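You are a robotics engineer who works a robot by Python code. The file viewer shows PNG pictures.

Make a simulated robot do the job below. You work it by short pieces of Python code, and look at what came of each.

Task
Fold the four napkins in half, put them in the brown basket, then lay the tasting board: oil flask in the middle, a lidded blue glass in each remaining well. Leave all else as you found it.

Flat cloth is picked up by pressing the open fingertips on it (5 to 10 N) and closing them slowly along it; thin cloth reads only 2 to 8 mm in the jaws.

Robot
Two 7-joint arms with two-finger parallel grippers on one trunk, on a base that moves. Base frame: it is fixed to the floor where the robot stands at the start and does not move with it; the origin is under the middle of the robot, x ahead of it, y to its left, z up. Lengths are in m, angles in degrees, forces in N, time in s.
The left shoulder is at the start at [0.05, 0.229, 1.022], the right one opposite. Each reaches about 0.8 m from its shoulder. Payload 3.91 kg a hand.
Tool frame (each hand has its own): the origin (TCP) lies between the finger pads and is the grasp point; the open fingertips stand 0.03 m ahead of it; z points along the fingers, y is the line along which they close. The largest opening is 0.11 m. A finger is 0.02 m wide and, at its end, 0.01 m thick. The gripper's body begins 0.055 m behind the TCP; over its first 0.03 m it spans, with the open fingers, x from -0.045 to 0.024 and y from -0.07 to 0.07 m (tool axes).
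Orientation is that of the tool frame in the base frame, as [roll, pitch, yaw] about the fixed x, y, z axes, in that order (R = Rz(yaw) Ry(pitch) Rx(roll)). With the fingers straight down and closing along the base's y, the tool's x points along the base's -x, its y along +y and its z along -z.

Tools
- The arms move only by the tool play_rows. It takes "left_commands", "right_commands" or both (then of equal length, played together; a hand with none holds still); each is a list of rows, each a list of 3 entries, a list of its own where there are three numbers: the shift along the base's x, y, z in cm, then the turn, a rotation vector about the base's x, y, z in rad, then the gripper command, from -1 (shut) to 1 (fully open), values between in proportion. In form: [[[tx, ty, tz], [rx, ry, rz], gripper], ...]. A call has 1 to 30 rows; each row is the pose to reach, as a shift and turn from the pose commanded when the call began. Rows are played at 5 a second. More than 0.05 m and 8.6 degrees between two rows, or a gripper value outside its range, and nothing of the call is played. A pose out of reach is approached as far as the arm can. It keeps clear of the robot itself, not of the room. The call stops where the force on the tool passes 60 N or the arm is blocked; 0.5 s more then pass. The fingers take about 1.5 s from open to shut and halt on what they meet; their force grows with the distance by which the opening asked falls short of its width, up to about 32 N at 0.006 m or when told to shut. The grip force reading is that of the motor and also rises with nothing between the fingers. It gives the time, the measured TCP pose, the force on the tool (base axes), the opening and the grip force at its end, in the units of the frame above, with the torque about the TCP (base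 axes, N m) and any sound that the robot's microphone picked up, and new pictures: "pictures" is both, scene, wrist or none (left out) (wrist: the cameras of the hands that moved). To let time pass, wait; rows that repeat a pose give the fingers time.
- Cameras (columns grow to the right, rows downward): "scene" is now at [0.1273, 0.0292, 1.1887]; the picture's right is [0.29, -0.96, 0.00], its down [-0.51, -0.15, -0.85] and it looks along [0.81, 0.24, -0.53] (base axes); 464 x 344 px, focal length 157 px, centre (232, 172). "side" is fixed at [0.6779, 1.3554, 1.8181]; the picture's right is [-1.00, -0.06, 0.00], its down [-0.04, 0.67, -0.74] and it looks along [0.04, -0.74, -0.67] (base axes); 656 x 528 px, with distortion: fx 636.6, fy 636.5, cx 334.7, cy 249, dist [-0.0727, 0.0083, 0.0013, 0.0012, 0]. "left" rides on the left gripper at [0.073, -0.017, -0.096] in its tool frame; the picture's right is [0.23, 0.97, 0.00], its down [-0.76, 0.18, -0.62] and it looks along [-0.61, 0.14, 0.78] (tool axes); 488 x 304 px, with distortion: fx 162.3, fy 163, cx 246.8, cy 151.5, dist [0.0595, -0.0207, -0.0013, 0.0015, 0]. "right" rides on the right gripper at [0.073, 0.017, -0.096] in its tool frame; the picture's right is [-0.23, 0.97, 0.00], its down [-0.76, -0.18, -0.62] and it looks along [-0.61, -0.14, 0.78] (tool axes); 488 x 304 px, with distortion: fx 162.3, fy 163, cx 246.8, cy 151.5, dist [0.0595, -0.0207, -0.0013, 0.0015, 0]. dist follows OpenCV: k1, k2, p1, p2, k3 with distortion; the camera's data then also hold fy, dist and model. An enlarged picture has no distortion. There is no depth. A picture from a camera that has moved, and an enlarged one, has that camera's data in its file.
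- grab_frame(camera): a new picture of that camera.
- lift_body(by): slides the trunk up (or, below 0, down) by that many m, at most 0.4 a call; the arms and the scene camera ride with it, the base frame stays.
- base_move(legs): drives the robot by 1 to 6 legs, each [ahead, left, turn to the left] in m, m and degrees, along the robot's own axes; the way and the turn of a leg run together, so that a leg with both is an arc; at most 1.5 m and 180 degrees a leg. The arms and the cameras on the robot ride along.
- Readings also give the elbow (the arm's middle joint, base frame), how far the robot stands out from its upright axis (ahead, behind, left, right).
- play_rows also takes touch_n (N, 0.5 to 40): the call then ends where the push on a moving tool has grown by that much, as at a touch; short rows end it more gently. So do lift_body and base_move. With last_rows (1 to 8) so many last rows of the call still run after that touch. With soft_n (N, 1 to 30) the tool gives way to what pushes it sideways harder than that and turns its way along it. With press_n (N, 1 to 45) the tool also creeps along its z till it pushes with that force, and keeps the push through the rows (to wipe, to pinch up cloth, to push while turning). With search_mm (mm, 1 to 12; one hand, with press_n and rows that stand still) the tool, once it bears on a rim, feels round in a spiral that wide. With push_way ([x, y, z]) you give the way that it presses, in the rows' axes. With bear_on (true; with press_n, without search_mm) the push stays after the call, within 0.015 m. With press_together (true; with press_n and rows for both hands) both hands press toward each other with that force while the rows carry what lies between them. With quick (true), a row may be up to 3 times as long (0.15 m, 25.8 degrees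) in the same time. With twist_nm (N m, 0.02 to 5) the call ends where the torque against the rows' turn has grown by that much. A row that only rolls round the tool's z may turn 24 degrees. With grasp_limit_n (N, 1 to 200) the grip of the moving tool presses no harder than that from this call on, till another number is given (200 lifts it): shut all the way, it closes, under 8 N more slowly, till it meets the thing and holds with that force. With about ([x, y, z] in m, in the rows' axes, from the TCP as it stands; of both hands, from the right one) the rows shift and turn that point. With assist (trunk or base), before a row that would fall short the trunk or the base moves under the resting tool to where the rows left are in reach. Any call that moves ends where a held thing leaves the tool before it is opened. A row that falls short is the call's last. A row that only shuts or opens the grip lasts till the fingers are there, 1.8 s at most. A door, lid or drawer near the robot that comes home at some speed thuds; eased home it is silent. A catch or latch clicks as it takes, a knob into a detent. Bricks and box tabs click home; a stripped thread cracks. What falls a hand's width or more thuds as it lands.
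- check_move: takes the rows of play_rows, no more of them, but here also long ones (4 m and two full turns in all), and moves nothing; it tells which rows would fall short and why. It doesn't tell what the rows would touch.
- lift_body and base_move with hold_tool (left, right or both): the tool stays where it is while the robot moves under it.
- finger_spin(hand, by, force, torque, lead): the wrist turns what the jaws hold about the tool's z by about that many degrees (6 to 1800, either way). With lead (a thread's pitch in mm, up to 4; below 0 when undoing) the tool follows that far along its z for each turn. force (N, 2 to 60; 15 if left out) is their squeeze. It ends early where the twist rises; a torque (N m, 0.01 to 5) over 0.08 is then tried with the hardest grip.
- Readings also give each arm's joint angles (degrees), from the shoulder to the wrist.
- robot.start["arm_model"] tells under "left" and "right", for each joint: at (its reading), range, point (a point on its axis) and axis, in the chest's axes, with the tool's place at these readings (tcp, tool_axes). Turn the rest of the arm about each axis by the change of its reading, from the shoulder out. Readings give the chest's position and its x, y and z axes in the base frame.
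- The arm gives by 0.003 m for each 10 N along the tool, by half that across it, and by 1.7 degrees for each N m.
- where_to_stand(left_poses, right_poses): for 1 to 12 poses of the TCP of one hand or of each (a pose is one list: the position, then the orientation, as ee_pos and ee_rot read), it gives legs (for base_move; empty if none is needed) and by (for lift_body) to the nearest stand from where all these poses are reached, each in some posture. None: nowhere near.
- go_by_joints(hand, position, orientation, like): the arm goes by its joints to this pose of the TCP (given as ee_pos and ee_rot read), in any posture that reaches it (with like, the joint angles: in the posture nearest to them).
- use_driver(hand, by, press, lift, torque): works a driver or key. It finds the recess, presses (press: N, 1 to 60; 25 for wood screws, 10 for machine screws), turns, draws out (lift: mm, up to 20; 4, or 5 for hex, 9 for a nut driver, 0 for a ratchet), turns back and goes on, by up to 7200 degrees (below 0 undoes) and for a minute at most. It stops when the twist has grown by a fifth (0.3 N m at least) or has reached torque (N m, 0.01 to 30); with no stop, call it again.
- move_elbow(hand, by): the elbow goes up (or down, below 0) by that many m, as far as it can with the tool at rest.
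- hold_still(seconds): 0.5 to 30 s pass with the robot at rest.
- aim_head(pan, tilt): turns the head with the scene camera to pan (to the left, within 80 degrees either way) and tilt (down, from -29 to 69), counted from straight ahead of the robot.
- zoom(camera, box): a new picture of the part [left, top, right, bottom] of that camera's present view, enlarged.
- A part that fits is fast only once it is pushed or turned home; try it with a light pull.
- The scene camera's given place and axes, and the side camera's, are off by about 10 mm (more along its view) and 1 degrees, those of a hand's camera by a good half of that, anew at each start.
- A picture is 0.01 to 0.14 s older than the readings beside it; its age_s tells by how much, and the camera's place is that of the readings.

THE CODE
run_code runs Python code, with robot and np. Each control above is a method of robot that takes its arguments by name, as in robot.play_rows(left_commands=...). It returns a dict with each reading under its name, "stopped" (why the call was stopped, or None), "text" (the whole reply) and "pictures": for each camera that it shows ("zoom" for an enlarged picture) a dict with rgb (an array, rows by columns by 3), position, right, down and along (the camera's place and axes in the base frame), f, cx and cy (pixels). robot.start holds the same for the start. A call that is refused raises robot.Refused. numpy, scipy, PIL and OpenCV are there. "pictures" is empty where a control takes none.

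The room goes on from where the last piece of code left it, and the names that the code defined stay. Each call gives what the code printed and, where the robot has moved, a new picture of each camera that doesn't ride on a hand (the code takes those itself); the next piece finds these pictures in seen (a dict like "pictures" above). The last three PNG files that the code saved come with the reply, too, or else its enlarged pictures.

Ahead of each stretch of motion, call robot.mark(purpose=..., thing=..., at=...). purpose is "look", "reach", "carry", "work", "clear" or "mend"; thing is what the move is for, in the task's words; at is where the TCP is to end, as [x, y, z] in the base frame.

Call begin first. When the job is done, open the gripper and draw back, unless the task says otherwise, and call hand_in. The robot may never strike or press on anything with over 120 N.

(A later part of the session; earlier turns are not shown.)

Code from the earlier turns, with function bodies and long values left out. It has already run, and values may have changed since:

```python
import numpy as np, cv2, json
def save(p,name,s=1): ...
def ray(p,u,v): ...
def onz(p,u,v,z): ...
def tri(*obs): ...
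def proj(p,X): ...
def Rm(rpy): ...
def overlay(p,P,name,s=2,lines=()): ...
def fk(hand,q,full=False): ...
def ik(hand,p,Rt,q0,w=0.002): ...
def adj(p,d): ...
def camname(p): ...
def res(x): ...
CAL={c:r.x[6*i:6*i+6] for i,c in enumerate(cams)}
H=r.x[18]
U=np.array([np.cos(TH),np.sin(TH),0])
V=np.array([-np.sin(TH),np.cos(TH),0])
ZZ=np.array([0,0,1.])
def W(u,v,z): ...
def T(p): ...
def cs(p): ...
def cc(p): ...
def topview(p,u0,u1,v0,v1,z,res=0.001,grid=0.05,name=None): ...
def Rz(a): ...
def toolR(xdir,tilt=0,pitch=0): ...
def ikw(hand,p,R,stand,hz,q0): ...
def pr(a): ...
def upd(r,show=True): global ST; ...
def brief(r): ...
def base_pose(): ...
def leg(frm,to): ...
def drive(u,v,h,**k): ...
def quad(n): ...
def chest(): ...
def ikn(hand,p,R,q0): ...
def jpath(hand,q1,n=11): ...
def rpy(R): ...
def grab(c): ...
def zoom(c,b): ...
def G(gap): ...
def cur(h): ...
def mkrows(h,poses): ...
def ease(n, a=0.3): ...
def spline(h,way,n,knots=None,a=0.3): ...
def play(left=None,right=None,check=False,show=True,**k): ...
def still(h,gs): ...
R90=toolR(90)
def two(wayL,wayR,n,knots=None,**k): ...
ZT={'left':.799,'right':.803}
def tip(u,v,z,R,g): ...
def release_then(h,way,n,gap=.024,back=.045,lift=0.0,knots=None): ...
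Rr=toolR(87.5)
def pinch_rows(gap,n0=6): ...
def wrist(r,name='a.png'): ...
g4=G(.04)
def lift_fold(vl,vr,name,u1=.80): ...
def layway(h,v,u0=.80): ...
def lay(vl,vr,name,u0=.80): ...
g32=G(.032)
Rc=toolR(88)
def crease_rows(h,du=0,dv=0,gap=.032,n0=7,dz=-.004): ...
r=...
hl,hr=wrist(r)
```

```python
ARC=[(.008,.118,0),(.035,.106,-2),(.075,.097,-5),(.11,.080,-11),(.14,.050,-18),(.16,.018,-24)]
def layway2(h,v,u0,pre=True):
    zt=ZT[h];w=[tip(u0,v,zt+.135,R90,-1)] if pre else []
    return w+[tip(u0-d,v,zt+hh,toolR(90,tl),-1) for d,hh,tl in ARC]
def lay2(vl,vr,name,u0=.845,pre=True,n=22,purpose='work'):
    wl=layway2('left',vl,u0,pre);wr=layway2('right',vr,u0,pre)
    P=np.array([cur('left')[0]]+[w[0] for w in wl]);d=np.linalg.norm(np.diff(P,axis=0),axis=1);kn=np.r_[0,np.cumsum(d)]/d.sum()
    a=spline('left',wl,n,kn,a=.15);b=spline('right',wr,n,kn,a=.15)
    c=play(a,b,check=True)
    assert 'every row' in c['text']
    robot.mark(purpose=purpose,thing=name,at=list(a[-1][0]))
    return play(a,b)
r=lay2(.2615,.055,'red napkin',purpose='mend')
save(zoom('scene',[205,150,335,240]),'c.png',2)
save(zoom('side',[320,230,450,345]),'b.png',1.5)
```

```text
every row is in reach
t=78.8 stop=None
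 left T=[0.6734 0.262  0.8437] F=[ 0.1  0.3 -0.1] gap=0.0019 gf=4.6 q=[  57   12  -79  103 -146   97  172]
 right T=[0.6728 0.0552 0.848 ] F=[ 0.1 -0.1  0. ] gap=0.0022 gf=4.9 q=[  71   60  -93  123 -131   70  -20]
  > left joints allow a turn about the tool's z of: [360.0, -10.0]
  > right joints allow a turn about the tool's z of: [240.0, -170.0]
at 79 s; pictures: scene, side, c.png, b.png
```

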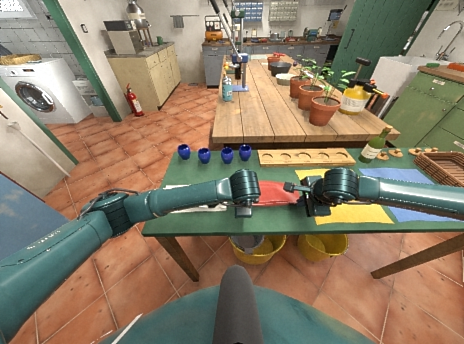

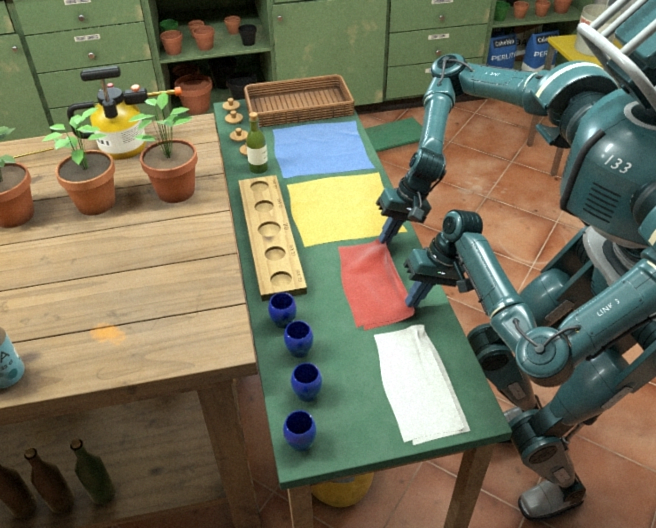

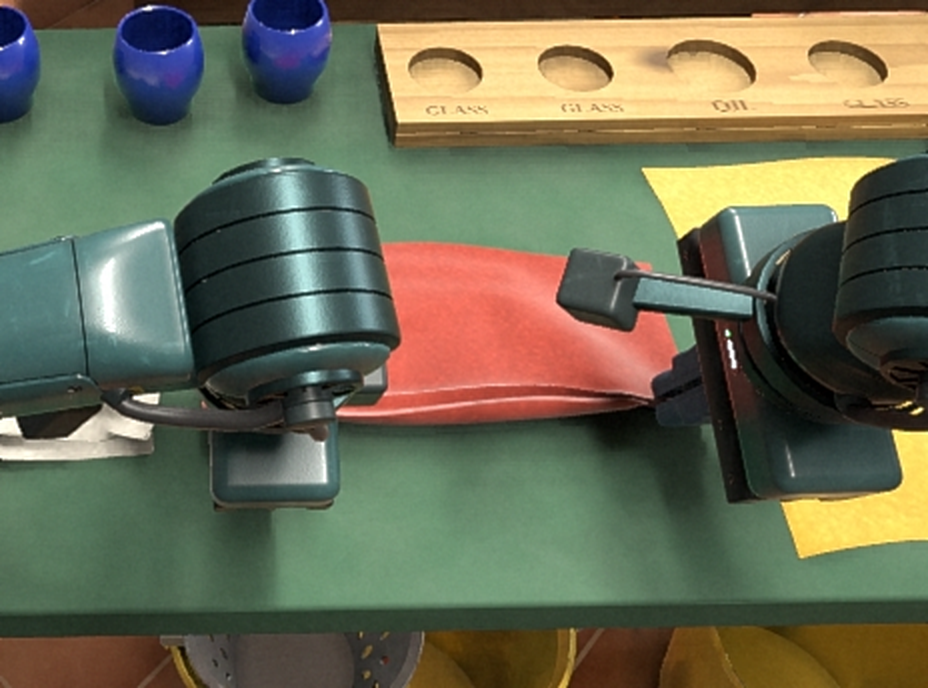

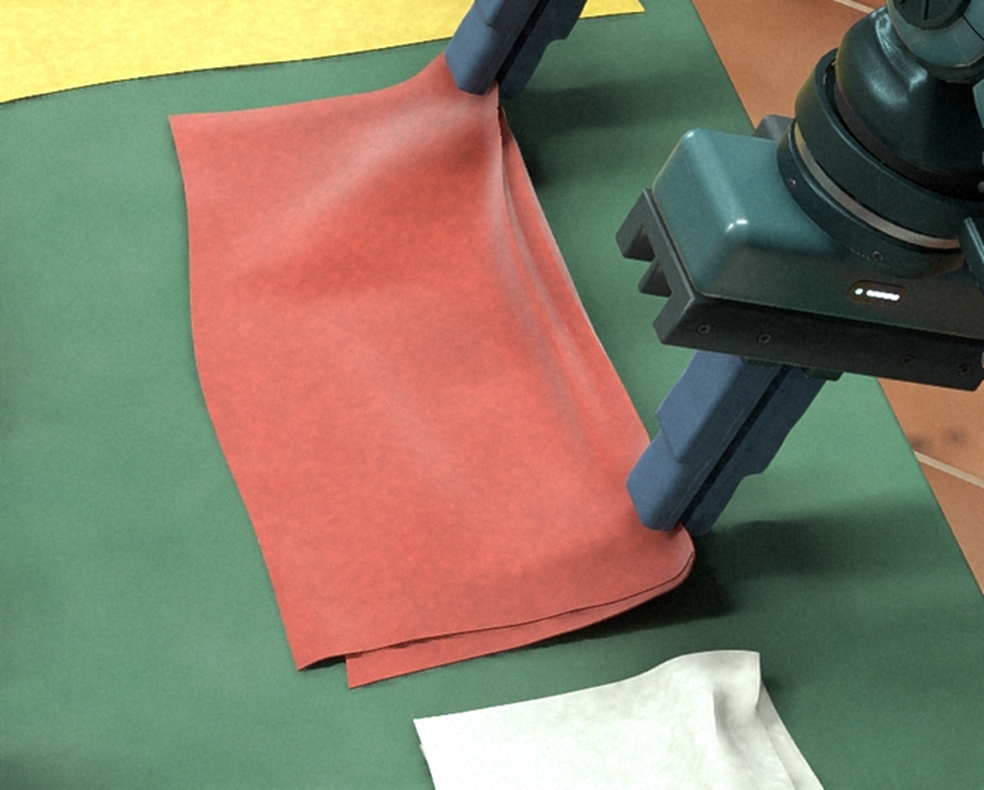

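```python
kn=[0,.27,.6,1]
a=release_then('left',[(W(.680,.264,.917),toolR(90,-14),g4),(W(.742,.265,.917),Rr,g4)],11,knots=kn,gap=.02)
b=release_then('right',[(W(.678,.055,.921),toolR(90,-14),g4),(W(.733,.055,.921),Rr,g4)],11,knots=kn,gap=.02)
robot.mark(purpose='clear',thing='red napkin',at=list(a[-1][0]))
r=play(a,b)
robot.mark(purpose='reach',thing='blue napkin',at=list(W(.742,-.283,.83)))
r=drive(.243,-.255,-0.7)
hl=grab('left');hr=grab('right');wrist({'pictures':{'left':hl,'right':hr}})
save(zoom('side',[320,230,450,345]),'b.png',1.5)
zs=zoom('scene',[140,140,340,250]);overlay(cc(zs),[],'c.png',2,[quad('y'),quad('b')])
```

```text
t=81.7 stop=None
 left T=[0.7416 0.2651 0.9178] F=[-0.1  0.  -0.1] gap=0.0406 gf=0.0 q=[  67    2  -61   74 -122  108  149]
 right T=[0.7328 0.0551 0.9209] F=[ 0.  -0.3 -0.3] gap=0.0406 gf=0.2 q=[ 84  46 -87  95 -94  89 -40]
  > left joints allow a turn about the tool's z of: [320.0, -30.0]
  > right joints allow a turn about the tool's z of: [210.0, -130.0]
leg [ 0.007 -0.548  0.   ]
t=86.8 stop=None
 left T=[ 0.739  -0.274   0.9177] F=[-0.   0.3 -0.5] gap=0.0406 gf=0.1 q=[  67    2  -61   74 -122  108  149]
 right T=[ 0.7305 -0.4835  0.9208] F=[ 0.  -0.3  0.2] gap=0.0406 gf=0.0 q=[ 84  46 -87  95 -94  89 -40]
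base [ 0.2455 -0.2485 -0.8   ] chest [0.3033, -0.1691, 1.1414]
at 87 s; pictures: scene, side, a.png, b.png, c.png
```

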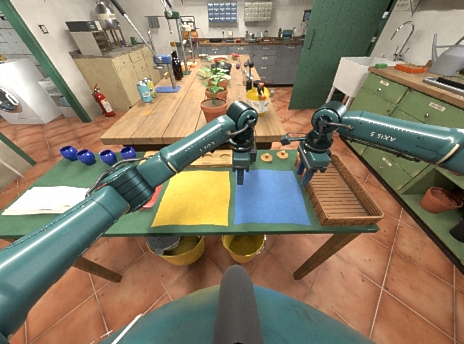

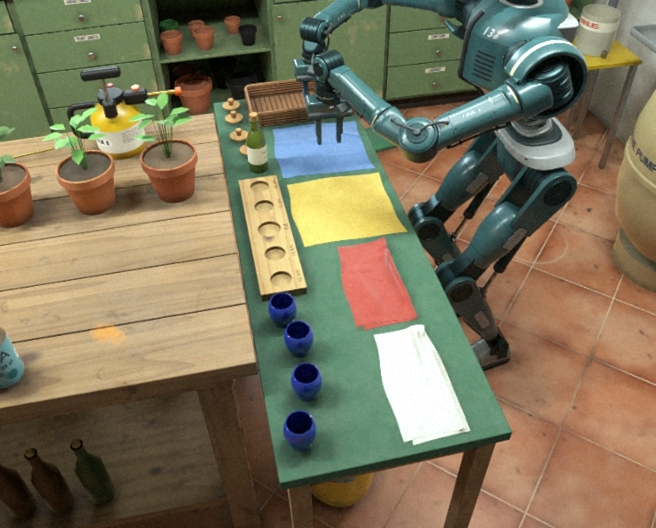

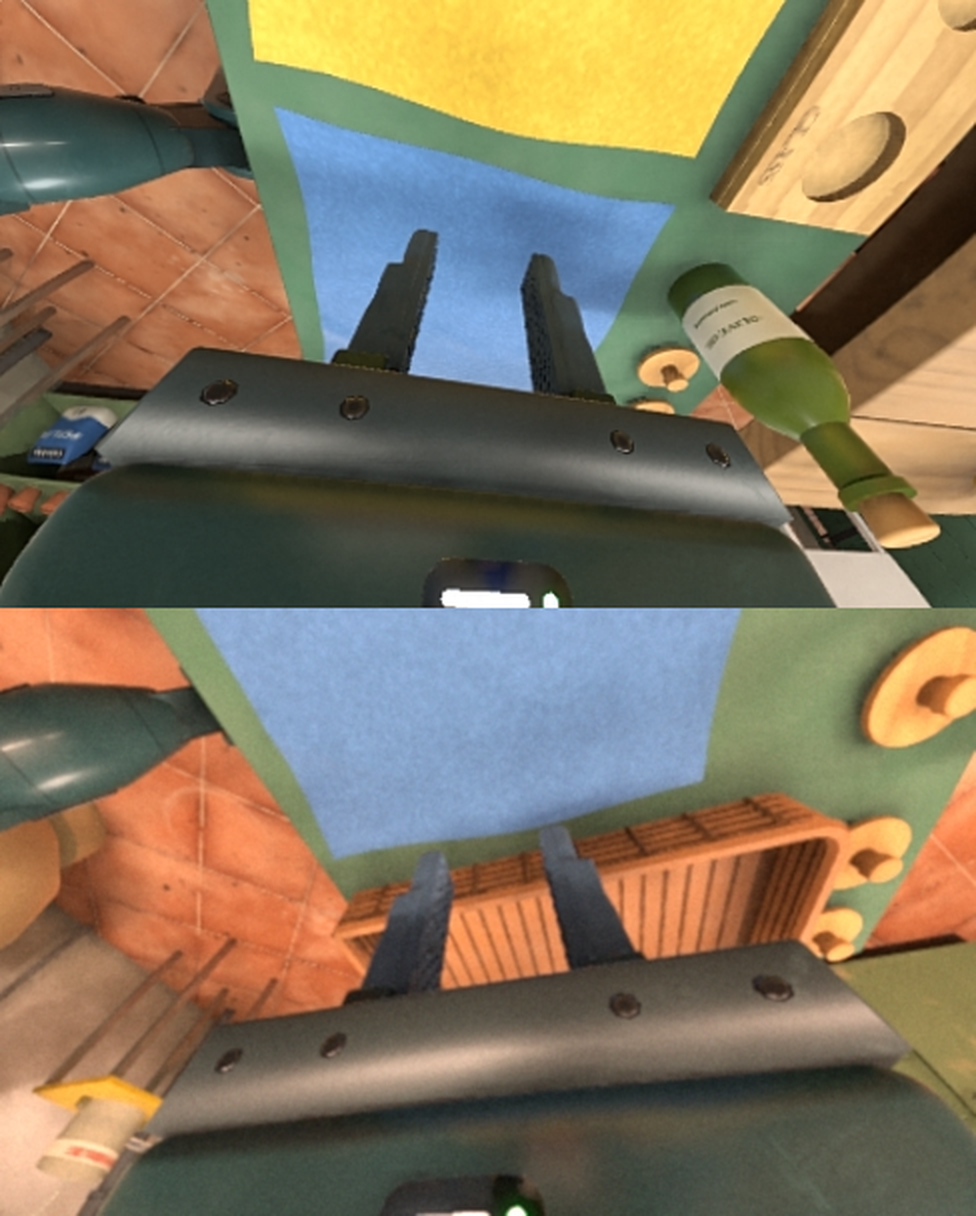

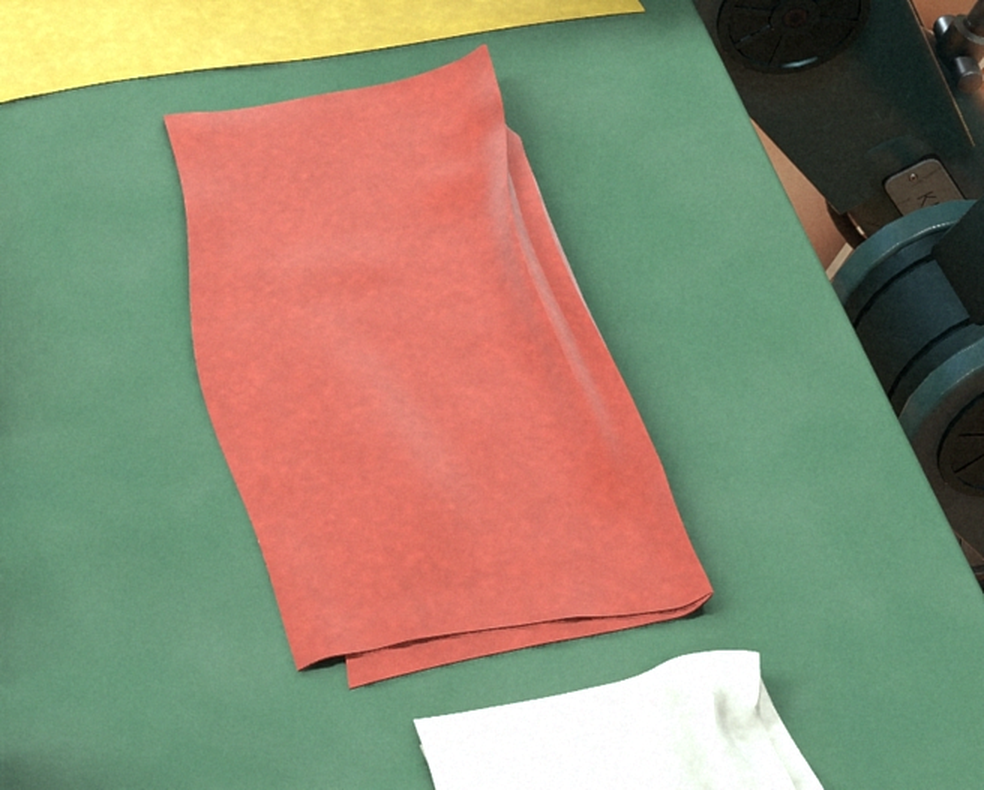

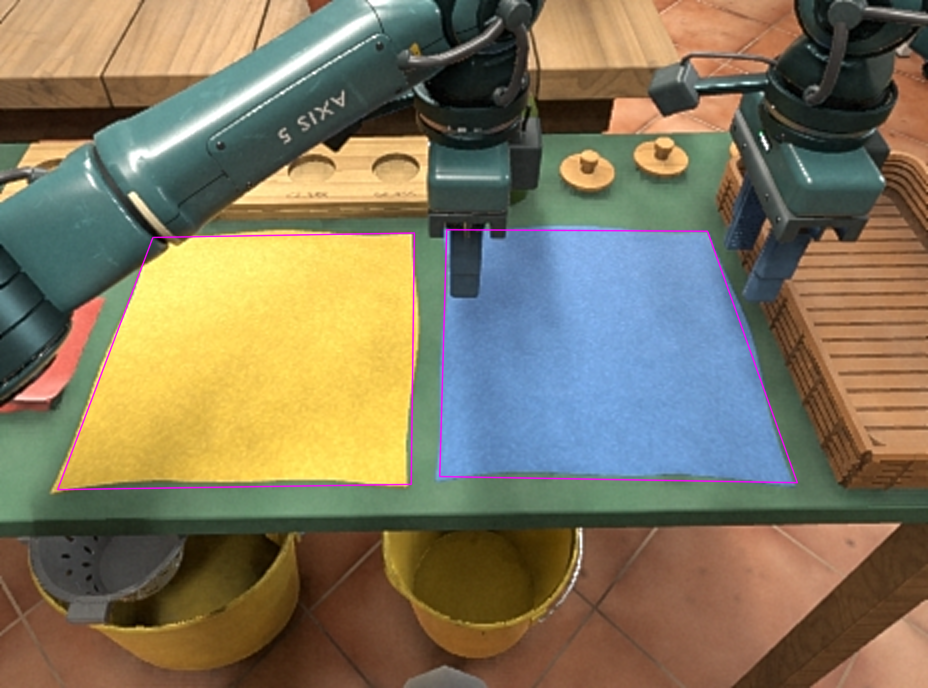

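```python
OFF={'left':np.array([.005,.003,0]),'right':np.array([-.001,-.003,0])}
def hp(h,p,u,v,z):
    return T(onz(adj(p,CAL['left']) if h=='left' else p,u,v,z))+OFF[h]
qa=np.array([hp('left',hl,u/2,v/2,.80) for u,v in[(275,108),(490,165),(674,205)]]);qb=np.array([hp('right',hr,u/2,(v-608)/2,.804) for u,v in[(334,858),(520,832),(703,780)]])
print(qa,qb,(qa[0]+qa[2])/2,(qb[0]+qb[2])/2)
```

```text
[[ 0.616  -0.248   0.8   ]
 [ 0.7401 -0.2552  0.8   ]
 [ 0.8678 -0.2598  0.8   ]] [[ 0.6053 -0.4977  0.804 ]
 [ 0.7408 -0.5138  0.804 ]
 [ 0.8563 -0.5118  0.804 ]] [ 0.7419 -0.2539  0.8   ] [ 0.7308 -0.5047  0.804 ]
at 87 s; pictures: none, as the robot has not moved
```

```python
def pinch_mid(pl,pr_,az,name,n=6):
    R=toolR(az)
    robot.mark(purpose='reach',thing=name,at=list(W(*pl,.83)))
    zl=T(cur('left')[0])[2]
    r=two([(W(*pl,.84),R,g4)],[(W(*pr_,.843),R,g4)],n,show=False)
    gs=pinch_rows(.04,7)
    robot.mark(purpose='work',thing=name,at=list(W(*pl,.83)))
    return play(still('left',gs),still('right',gs),press_n=7,pictures='wrist')
r=pinch_mid((.742,-.278),(.7315,-.491),87.3,'blue napkin')
hl,hr=wrist(r)
save(zoom('scene',[215,150,335,240]),'c.png',2)
```

```text
t=97.3 stop=None
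 left T=[ 0.7431 -0.2783  0.8298] F=[ 2.5 -0.5  6.4] gap=0.0022 gf=32.3 q=[  60    2  -66   67 -126   97  145]
 right T=[ 0.7309 -0.4903  0.8341] F=[-1.4  0.6  6.4] gap=0.0024 gf=5.1 q=[  75   45  -90   90 -101   79  -42]
  > left joints allow a turn about the tool's z of: [320.0, -30.0]
  > right joints allow a turn about the tool's z of: [220.0, -130.0]
at 97 s; pictures: scene, side, a.png, c.png
```

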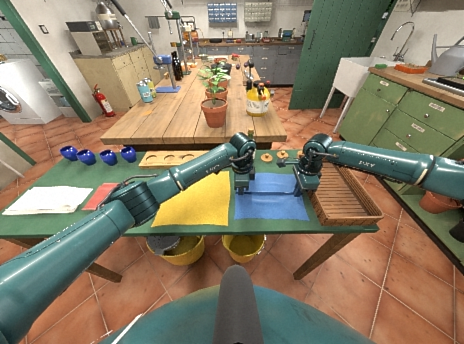

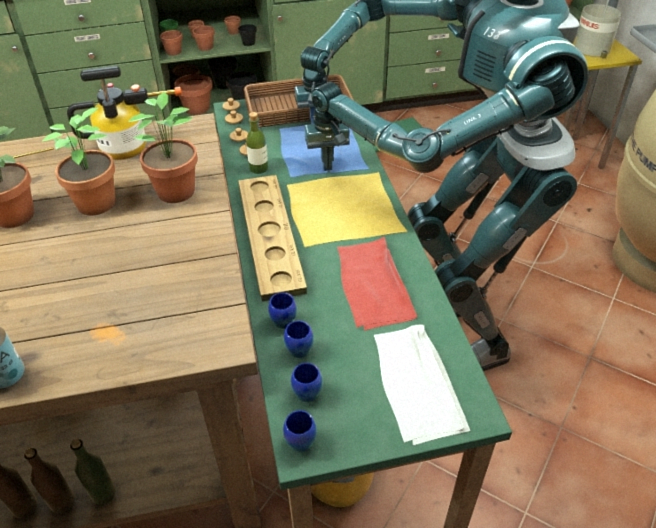

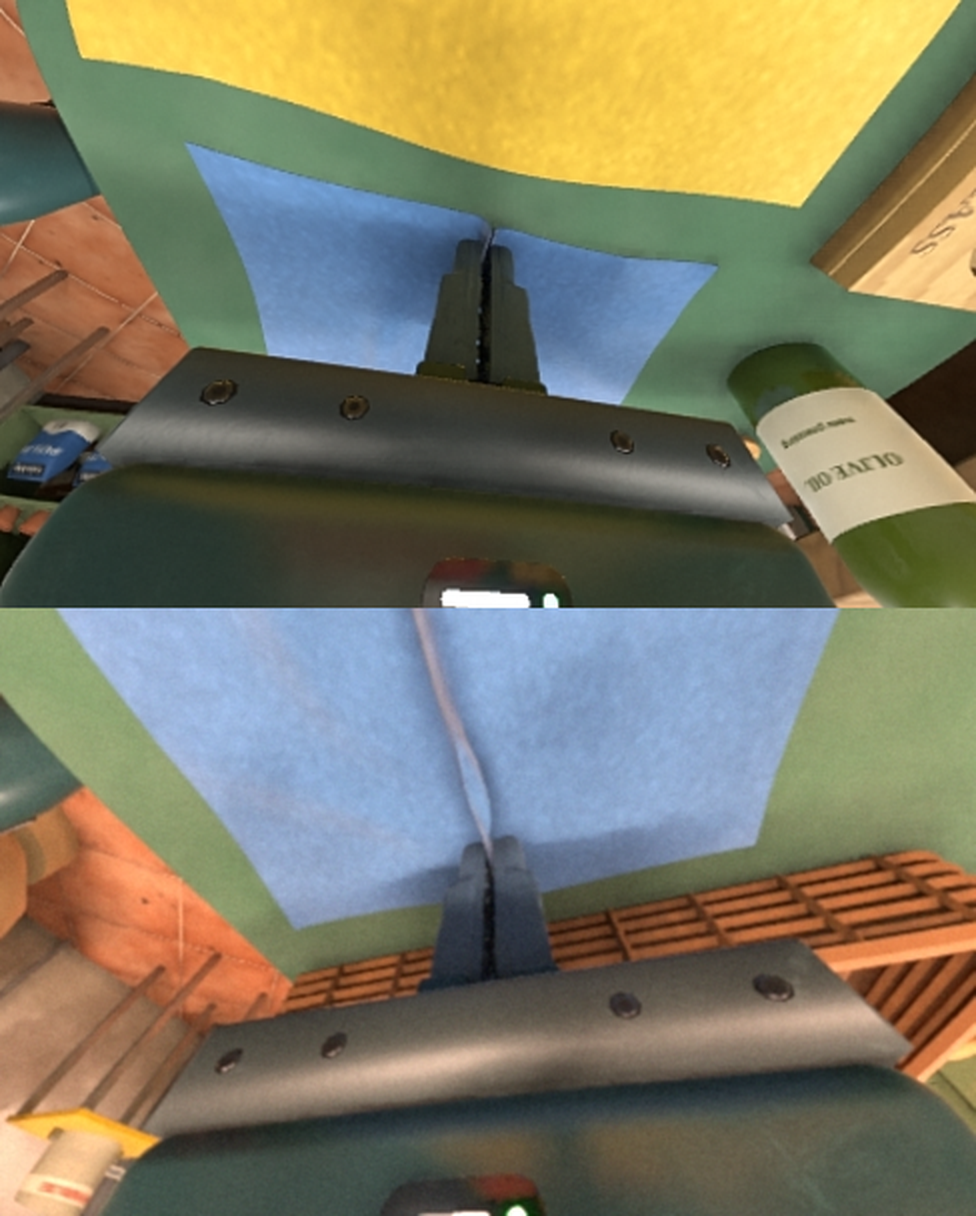

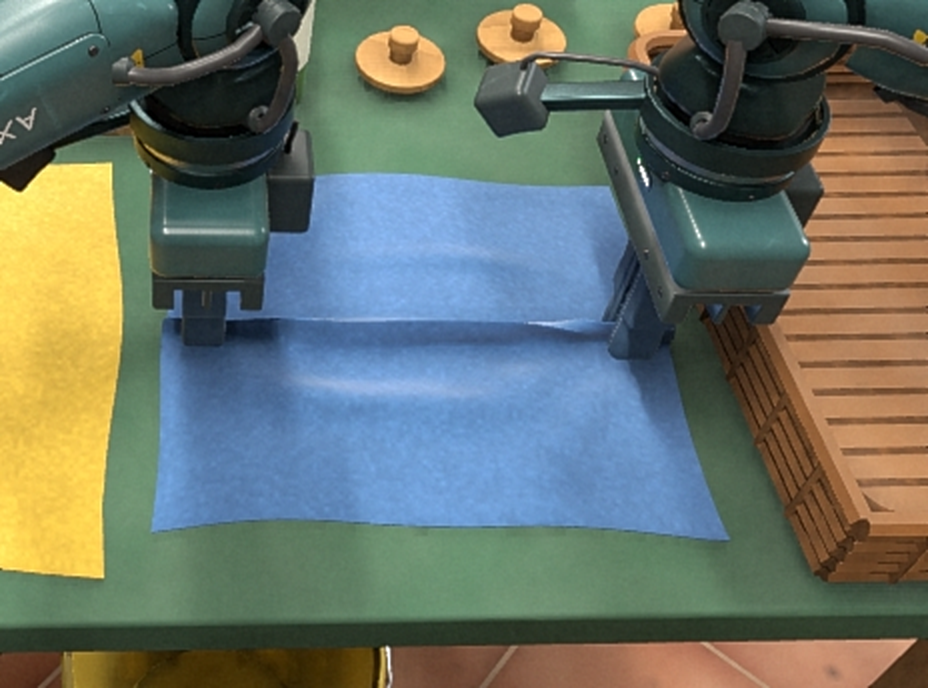

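```python
def lift_fold(vl,vr,name,u1=.84):
    (pl,Rl),(pr_,Rr_)=cur('left'),cur('right');tl,tr=T(pl),T(pr_)
    robot.mark(purpose='work',thing=name,at=list(W(u1,vl,.966)))
    return two([(W(tl[0]+.003,(tl[1]+vl)/2,.90),Rl,-1),(W(.775,vl,.962),R90,-1),(W(u1,vl,.968),R90,-1)],
               [(W(tr[0]+.003,(tr[1]+vr)/2,.904),Rr_,-1),(W(.775,vr,.966),R90,-1),(W(u1,vr,.972),R90,-1)],15,knots=[0,.34,.68,1],pictures='wrist')
r=lift_fold(-.279,-.489,'blue napkin')
hl,hr=wrist(r)
save(zoom('scene',[205,115,335,215]),'c.png',2)
save(zoom('side',[240,70,370,190]),'b.png',1.5)
```

```text
t=100.8 stop=None
 left T=[ 0.8388 -0.2785  0.9642] F=[-0.3  0.3 -0.1] gap=0.0022 gf=32.4 q=[  84  -13  -61   28 -120   99  127]
 right T=[ 0.8407 -0.4899  0.9687] F=[ 0.  -0.5  0. ] gap=0.0022 gf=4.1 q=[ 89  29 -84  58 -93  94 -62]
  > left joints allow a turn about the tool's z of: [300.0, -40.0]
  > right joints allow a turn about the tool's z of: [230.0, -110.0]
at 101 s; pictures: scene, side, a.png, c.png, b.png
```

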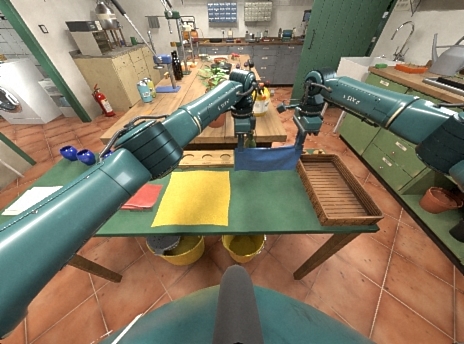

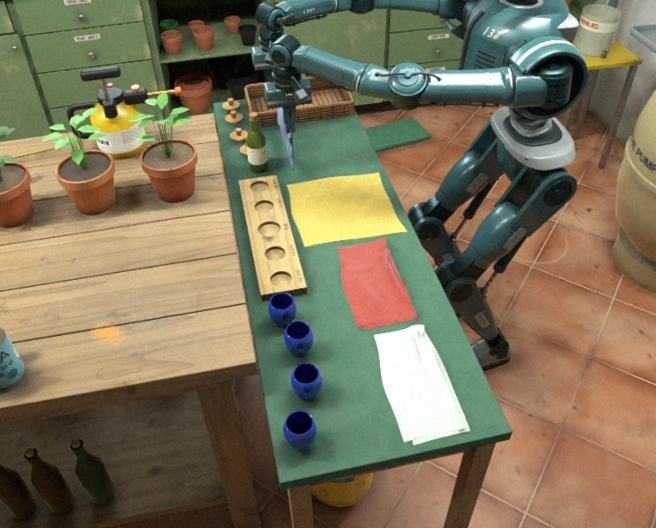

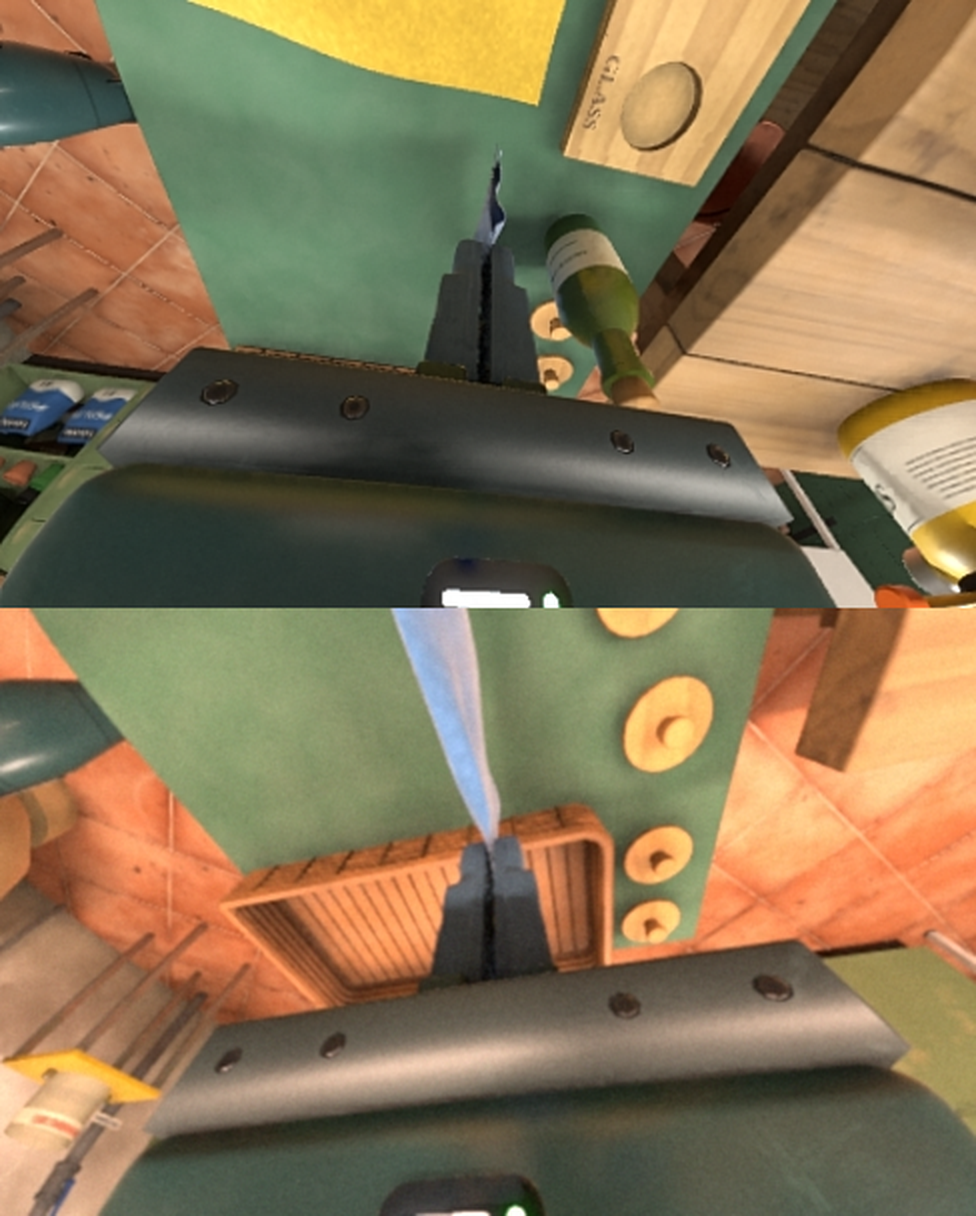

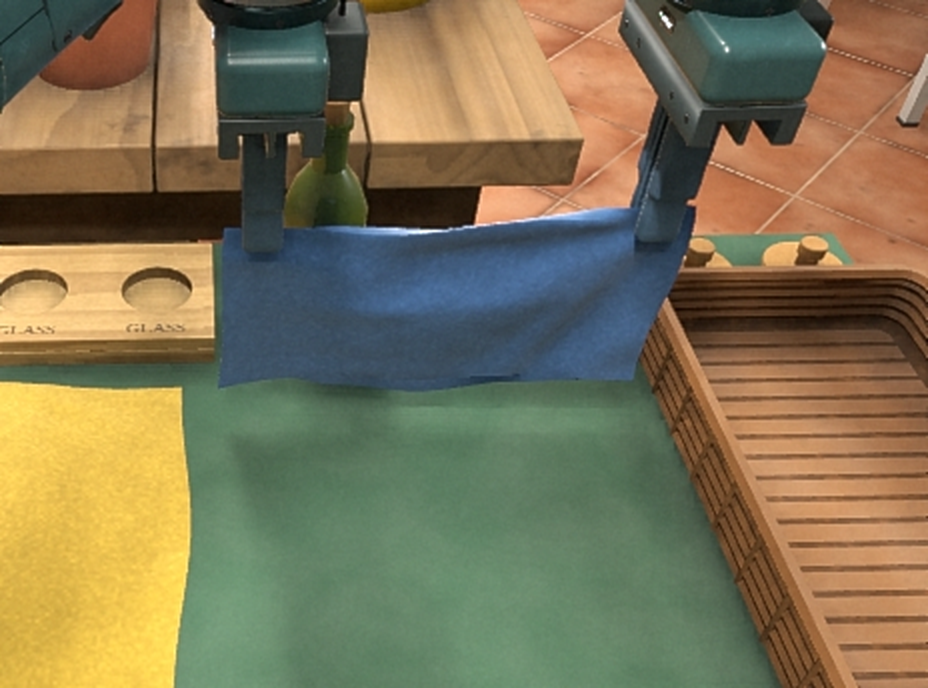

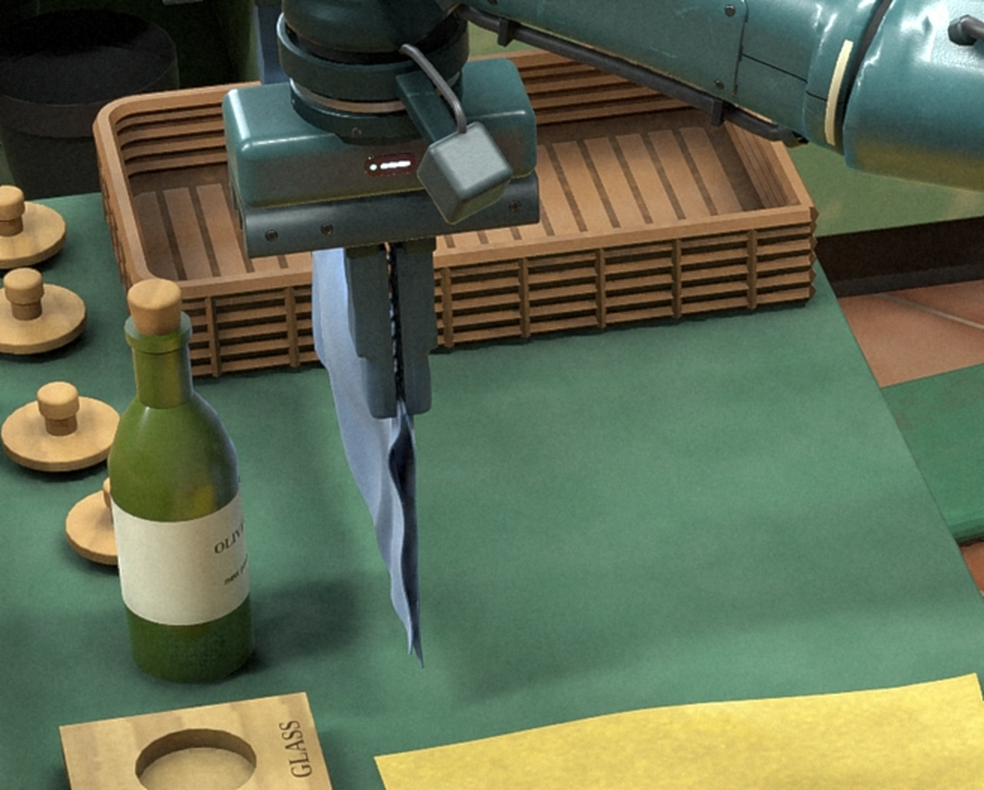

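```python
r=lay2(-.279,-.489,'blue napkin',u0=.84,pre=False,n=18)
assert r['stopped'] is None
kn=[0,.15,.35,.85,1]
a=release_then('left',[(W(.675,-.24,.917),toolR(90,-16),g4),(W(.733,-.018,.90),R90,g4),(W(.738,-.004,.865),R90,g4)],19,knots=kn,gap=.02)
b=release_then('right',[(W(.675,-.451,.921),toolR(90,-16),g4),(W(.733,-.23,.904),R90,g4),(W(.7375,-.216,.869),R90,g4)],19,knots=kn,gap=.02)
c=play(a,b,check=True)
assert 'every row' in c['text']
robot.mark(purpose='reach',thing='yellow napkin',at=list(W(.738,-.004,.83)))
r=play(a,b,pictures='wrist')
hl,hr=wrist(r)
save(zoom('side',[265,105,395,200]),'b.png',1.5)
save(zoom('scene',[215,150,335,240]),'c.png',2)
```

```text
every row is in reach
t=105.2 stop=None
 left T=[ 0.6678 -0.2787  0.8436] F=[ 0.2  0.6 -0.2] gap=0.0022 gf=32.2 q=[  55   11  -77  103 -147   99  172]
 right T=[ 0.6673 -0.4882  0.8484] F=[-0.  -0.4  0.2] gap=0.0022 gf=5.0 q=[  71   61  -93  124 -132   69  -20]
  > left joints allow a turn about the tool's z of: [360.0, -10.0]
  > right joints allow a turn about the tool's z of: [240.0, -170.0]
every row is in reach
t=109.9 stop=None
 left T=[ 0.7381 -0.0037  0.8655] F=[0.2 0.6 0.2] gap=0.0408 gf=0.1 q=[  56   43  -57   92 -114   99  130]
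 right T=[ 0.738  -0.2165  0.8686] F=[-0.1 -0.2  0.3] gap=0.0384 gf=0.1 q=[  78    3  -88   69 -101   87  -25]
  > left joints allow a turn about the tool's z of: [300.0, -50.0]
  > right joints allow a turn about the tool's z of: [200.0, -140.0]
at 110 s; pictures: scene, side, a.png, b.png, c.png
```

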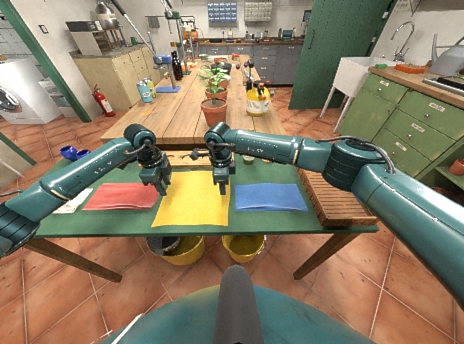

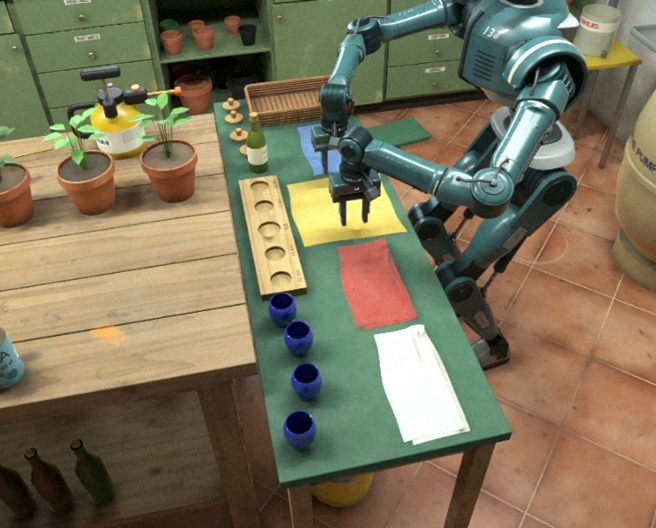

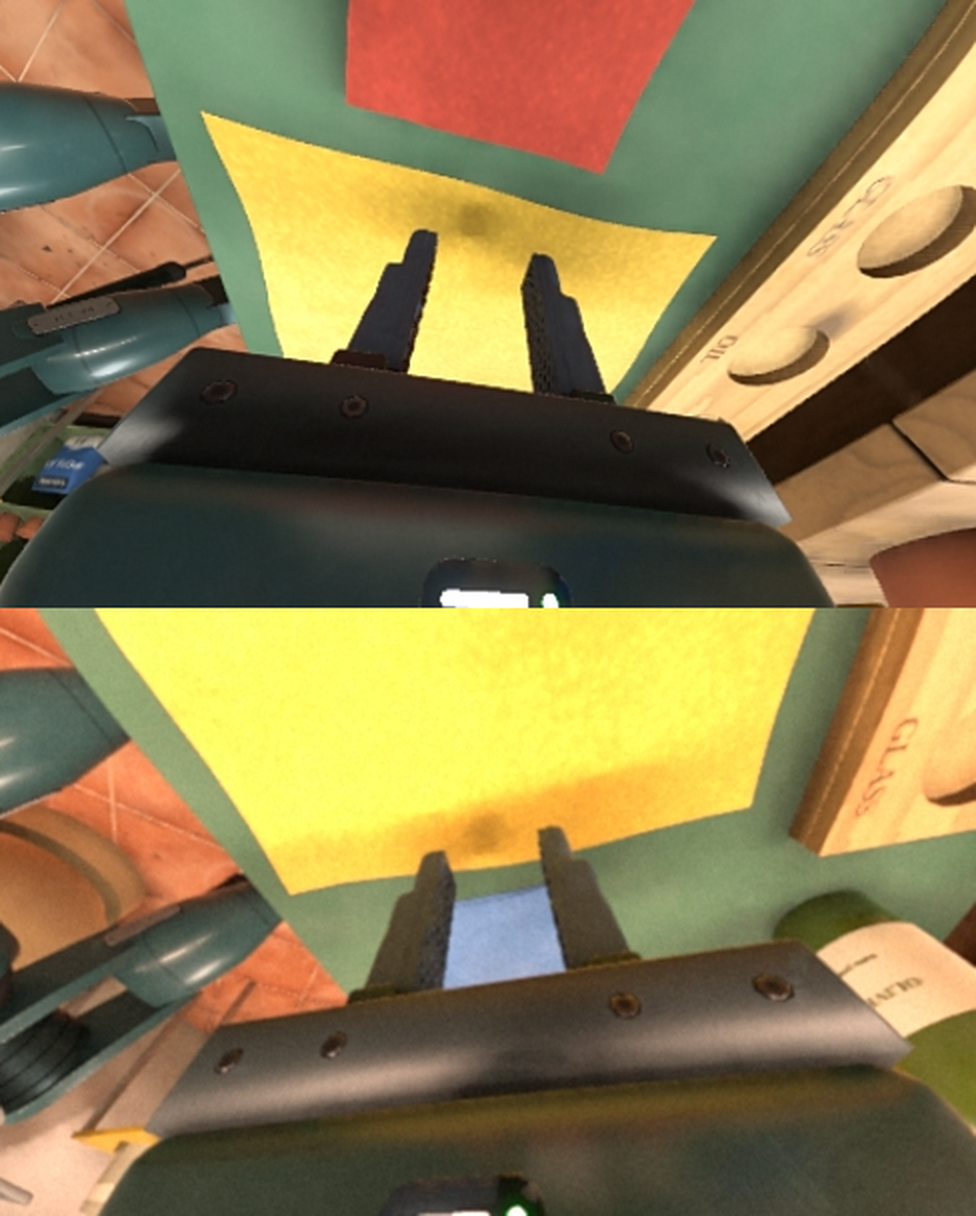

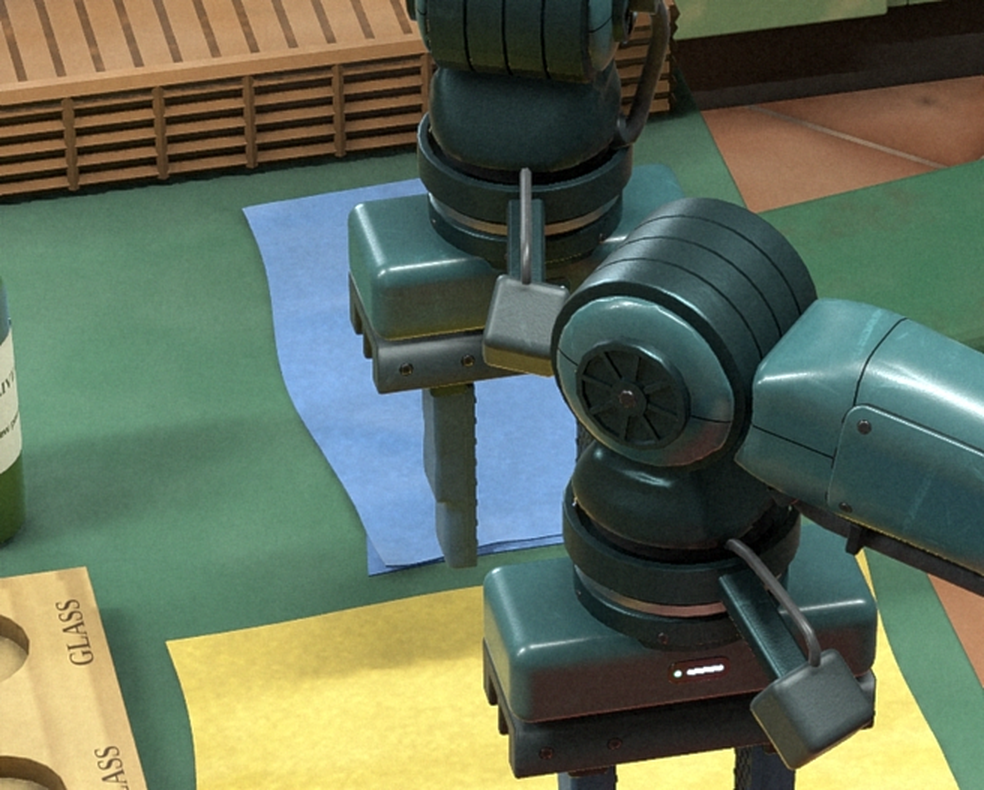

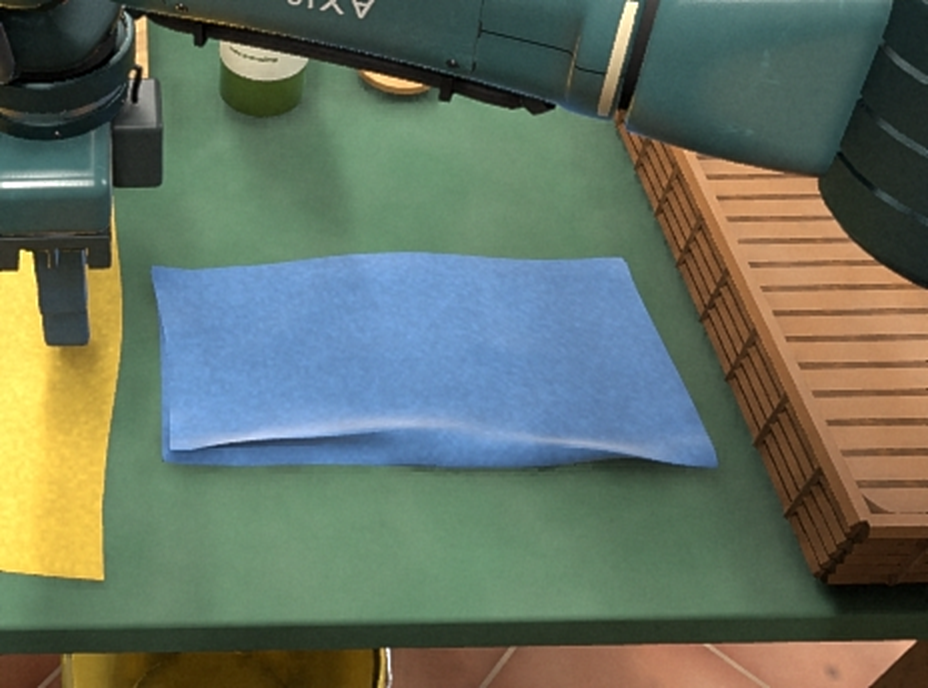

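```python
ZB=zoom('scene',[222,165,316,222])
qa=np.array([hp('left',hl,u/2,v/2,.80) for u,v in[(201,111),(480,186),(717,237)]]);qb=np.array([hp('right',hr,u/2,(v-608)/2,.804) for u,v in[(290,894),(500,868),(752,807)]])
ma=(qa[0]+qa[2])/2;mb=(qb[0]+qb[2])/2;print(qa,qb,ma,mb)
pl=(ma[0],qa[1,1]-.023);pr_=(mb[0],qb[1,1]+.023);print(pl,pr_)
assert abs(pl[0]-.738)<.008 and abs(pr_[0]-.738)<.008 and .205<pl[1]-pr_[1]<.22
r=pinch_mid(pl,pr_,90,'yellow napkin',n=3)
hl,hr=wrist(r)
save(zoom('scene',[135,150,255,240]),'c.png',2)
```

```text
[[0.6094 0.0217 0.8   ]
 [0.7323 0.0179 0.8   ]
 [0.8641 0.0176 0.8   ]] [[ 0.6103 -0.2305  0.804 ]
 [ 0.7356 -0.2406  0.804 ]
 [ 0.8622 -0.2357  0.804 ]] [0.7367 0.0197 0.8   ] [ 0.7363 -0.2331  0.804 ]
(np.float64(0.7367444221901102), np.float64(-0.0050534236963972225)) (np.float64(0.7362578837057224), np.float64(-0.21763082919627263))
t=119.6 stop=None
 left T=[ 0.7352 -0.0061  0.8299] F=[-3.1 -1.   7. ] gap=0.0024 gf=3.9 q=[  53   43  -58   91 -117   94  130]
 right T=[ 0.735  -0.2165  0.8342] F=[-1.6  0.7  7.2] gap=0.0026 gf=7.9 q=[  75    2  -90   67 -103   83  -26]
  > left joints allow a turn about the tool's z of: [300.0, -60.0]
  > right joints allow a turn about the tool's z of: [200.0, -140.0]
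at 120 s; pictures: scene, side, a.png, c.png
```

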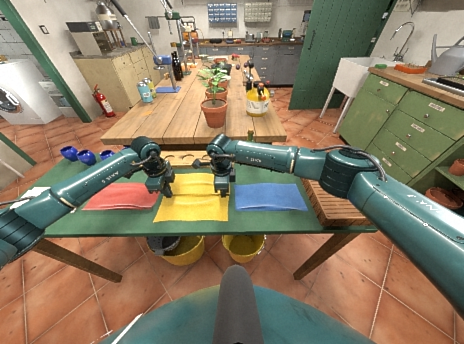

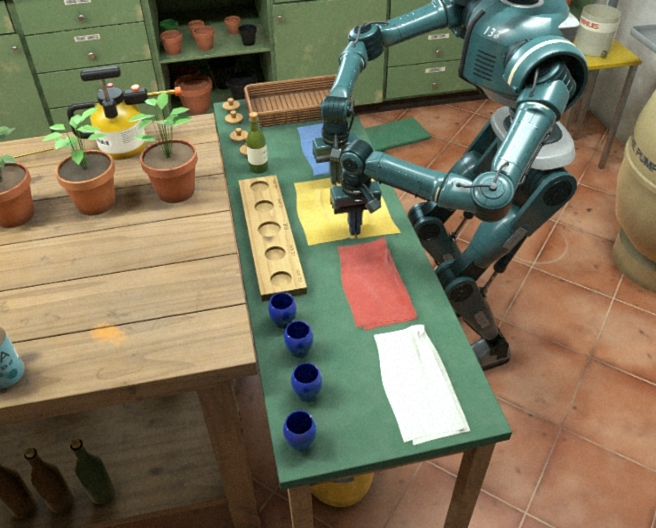

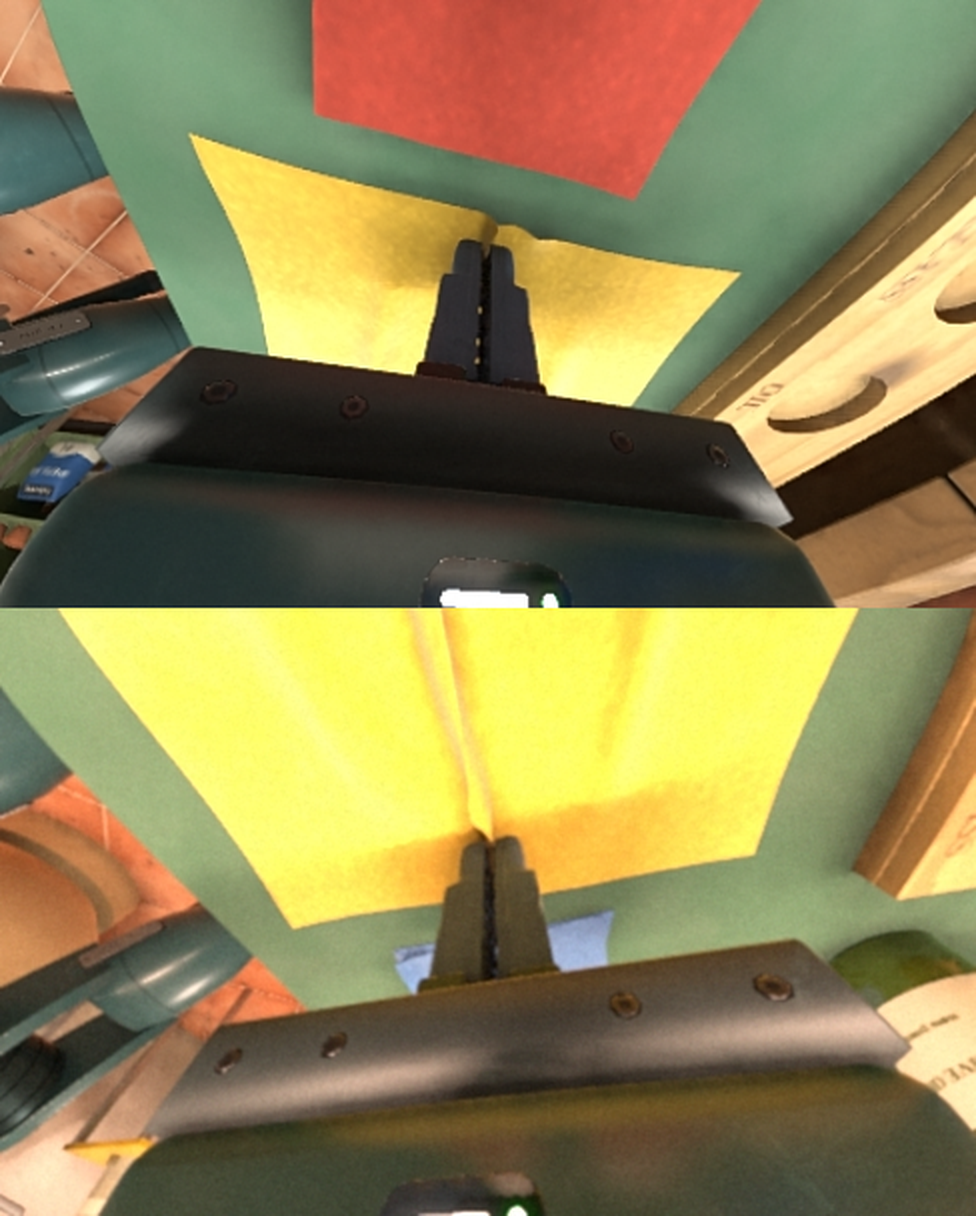

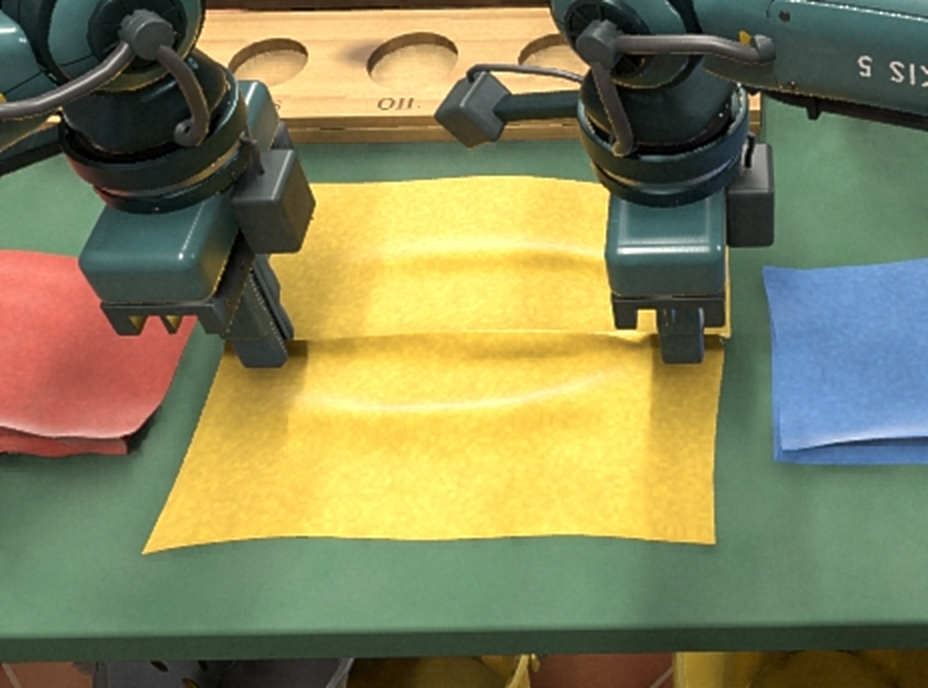

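```python
r=lift_fold(-.007,-.2155,'yellow napkin',u1=.835)
hl,hr=wrist(r)
save(zoom('scene',[125,115,255,215]),'c.png',2)
topview(cc(ZB),.63,.84,-.54,-.22,H+.004,res=.00035,grid=.02,name='b.png')
```

```text
t=123.1 stop=None
 left T=[ 0.8363 -0.0065  0.9644] F=[-0.3  0.2 -0.5] gap=0.0022 gf=4.1 q=[  78   31  -64   63 -109  103  119]
 right T=[ 0.8352 -0.2162  0.9687] F=[-0.3 -0.2 -0.3] gap=0.0026 gf=7.6 q=[ 90 -15 -84  23 -96  93 -53]
  > left joints allow a turn about the tool's z of: [290.0, -50.0]
  > right joints allow a turn about the tool's z of: [220.0, -120.0]
at 124 s; pictures: scene, side, a.png, c.png, b.png
```

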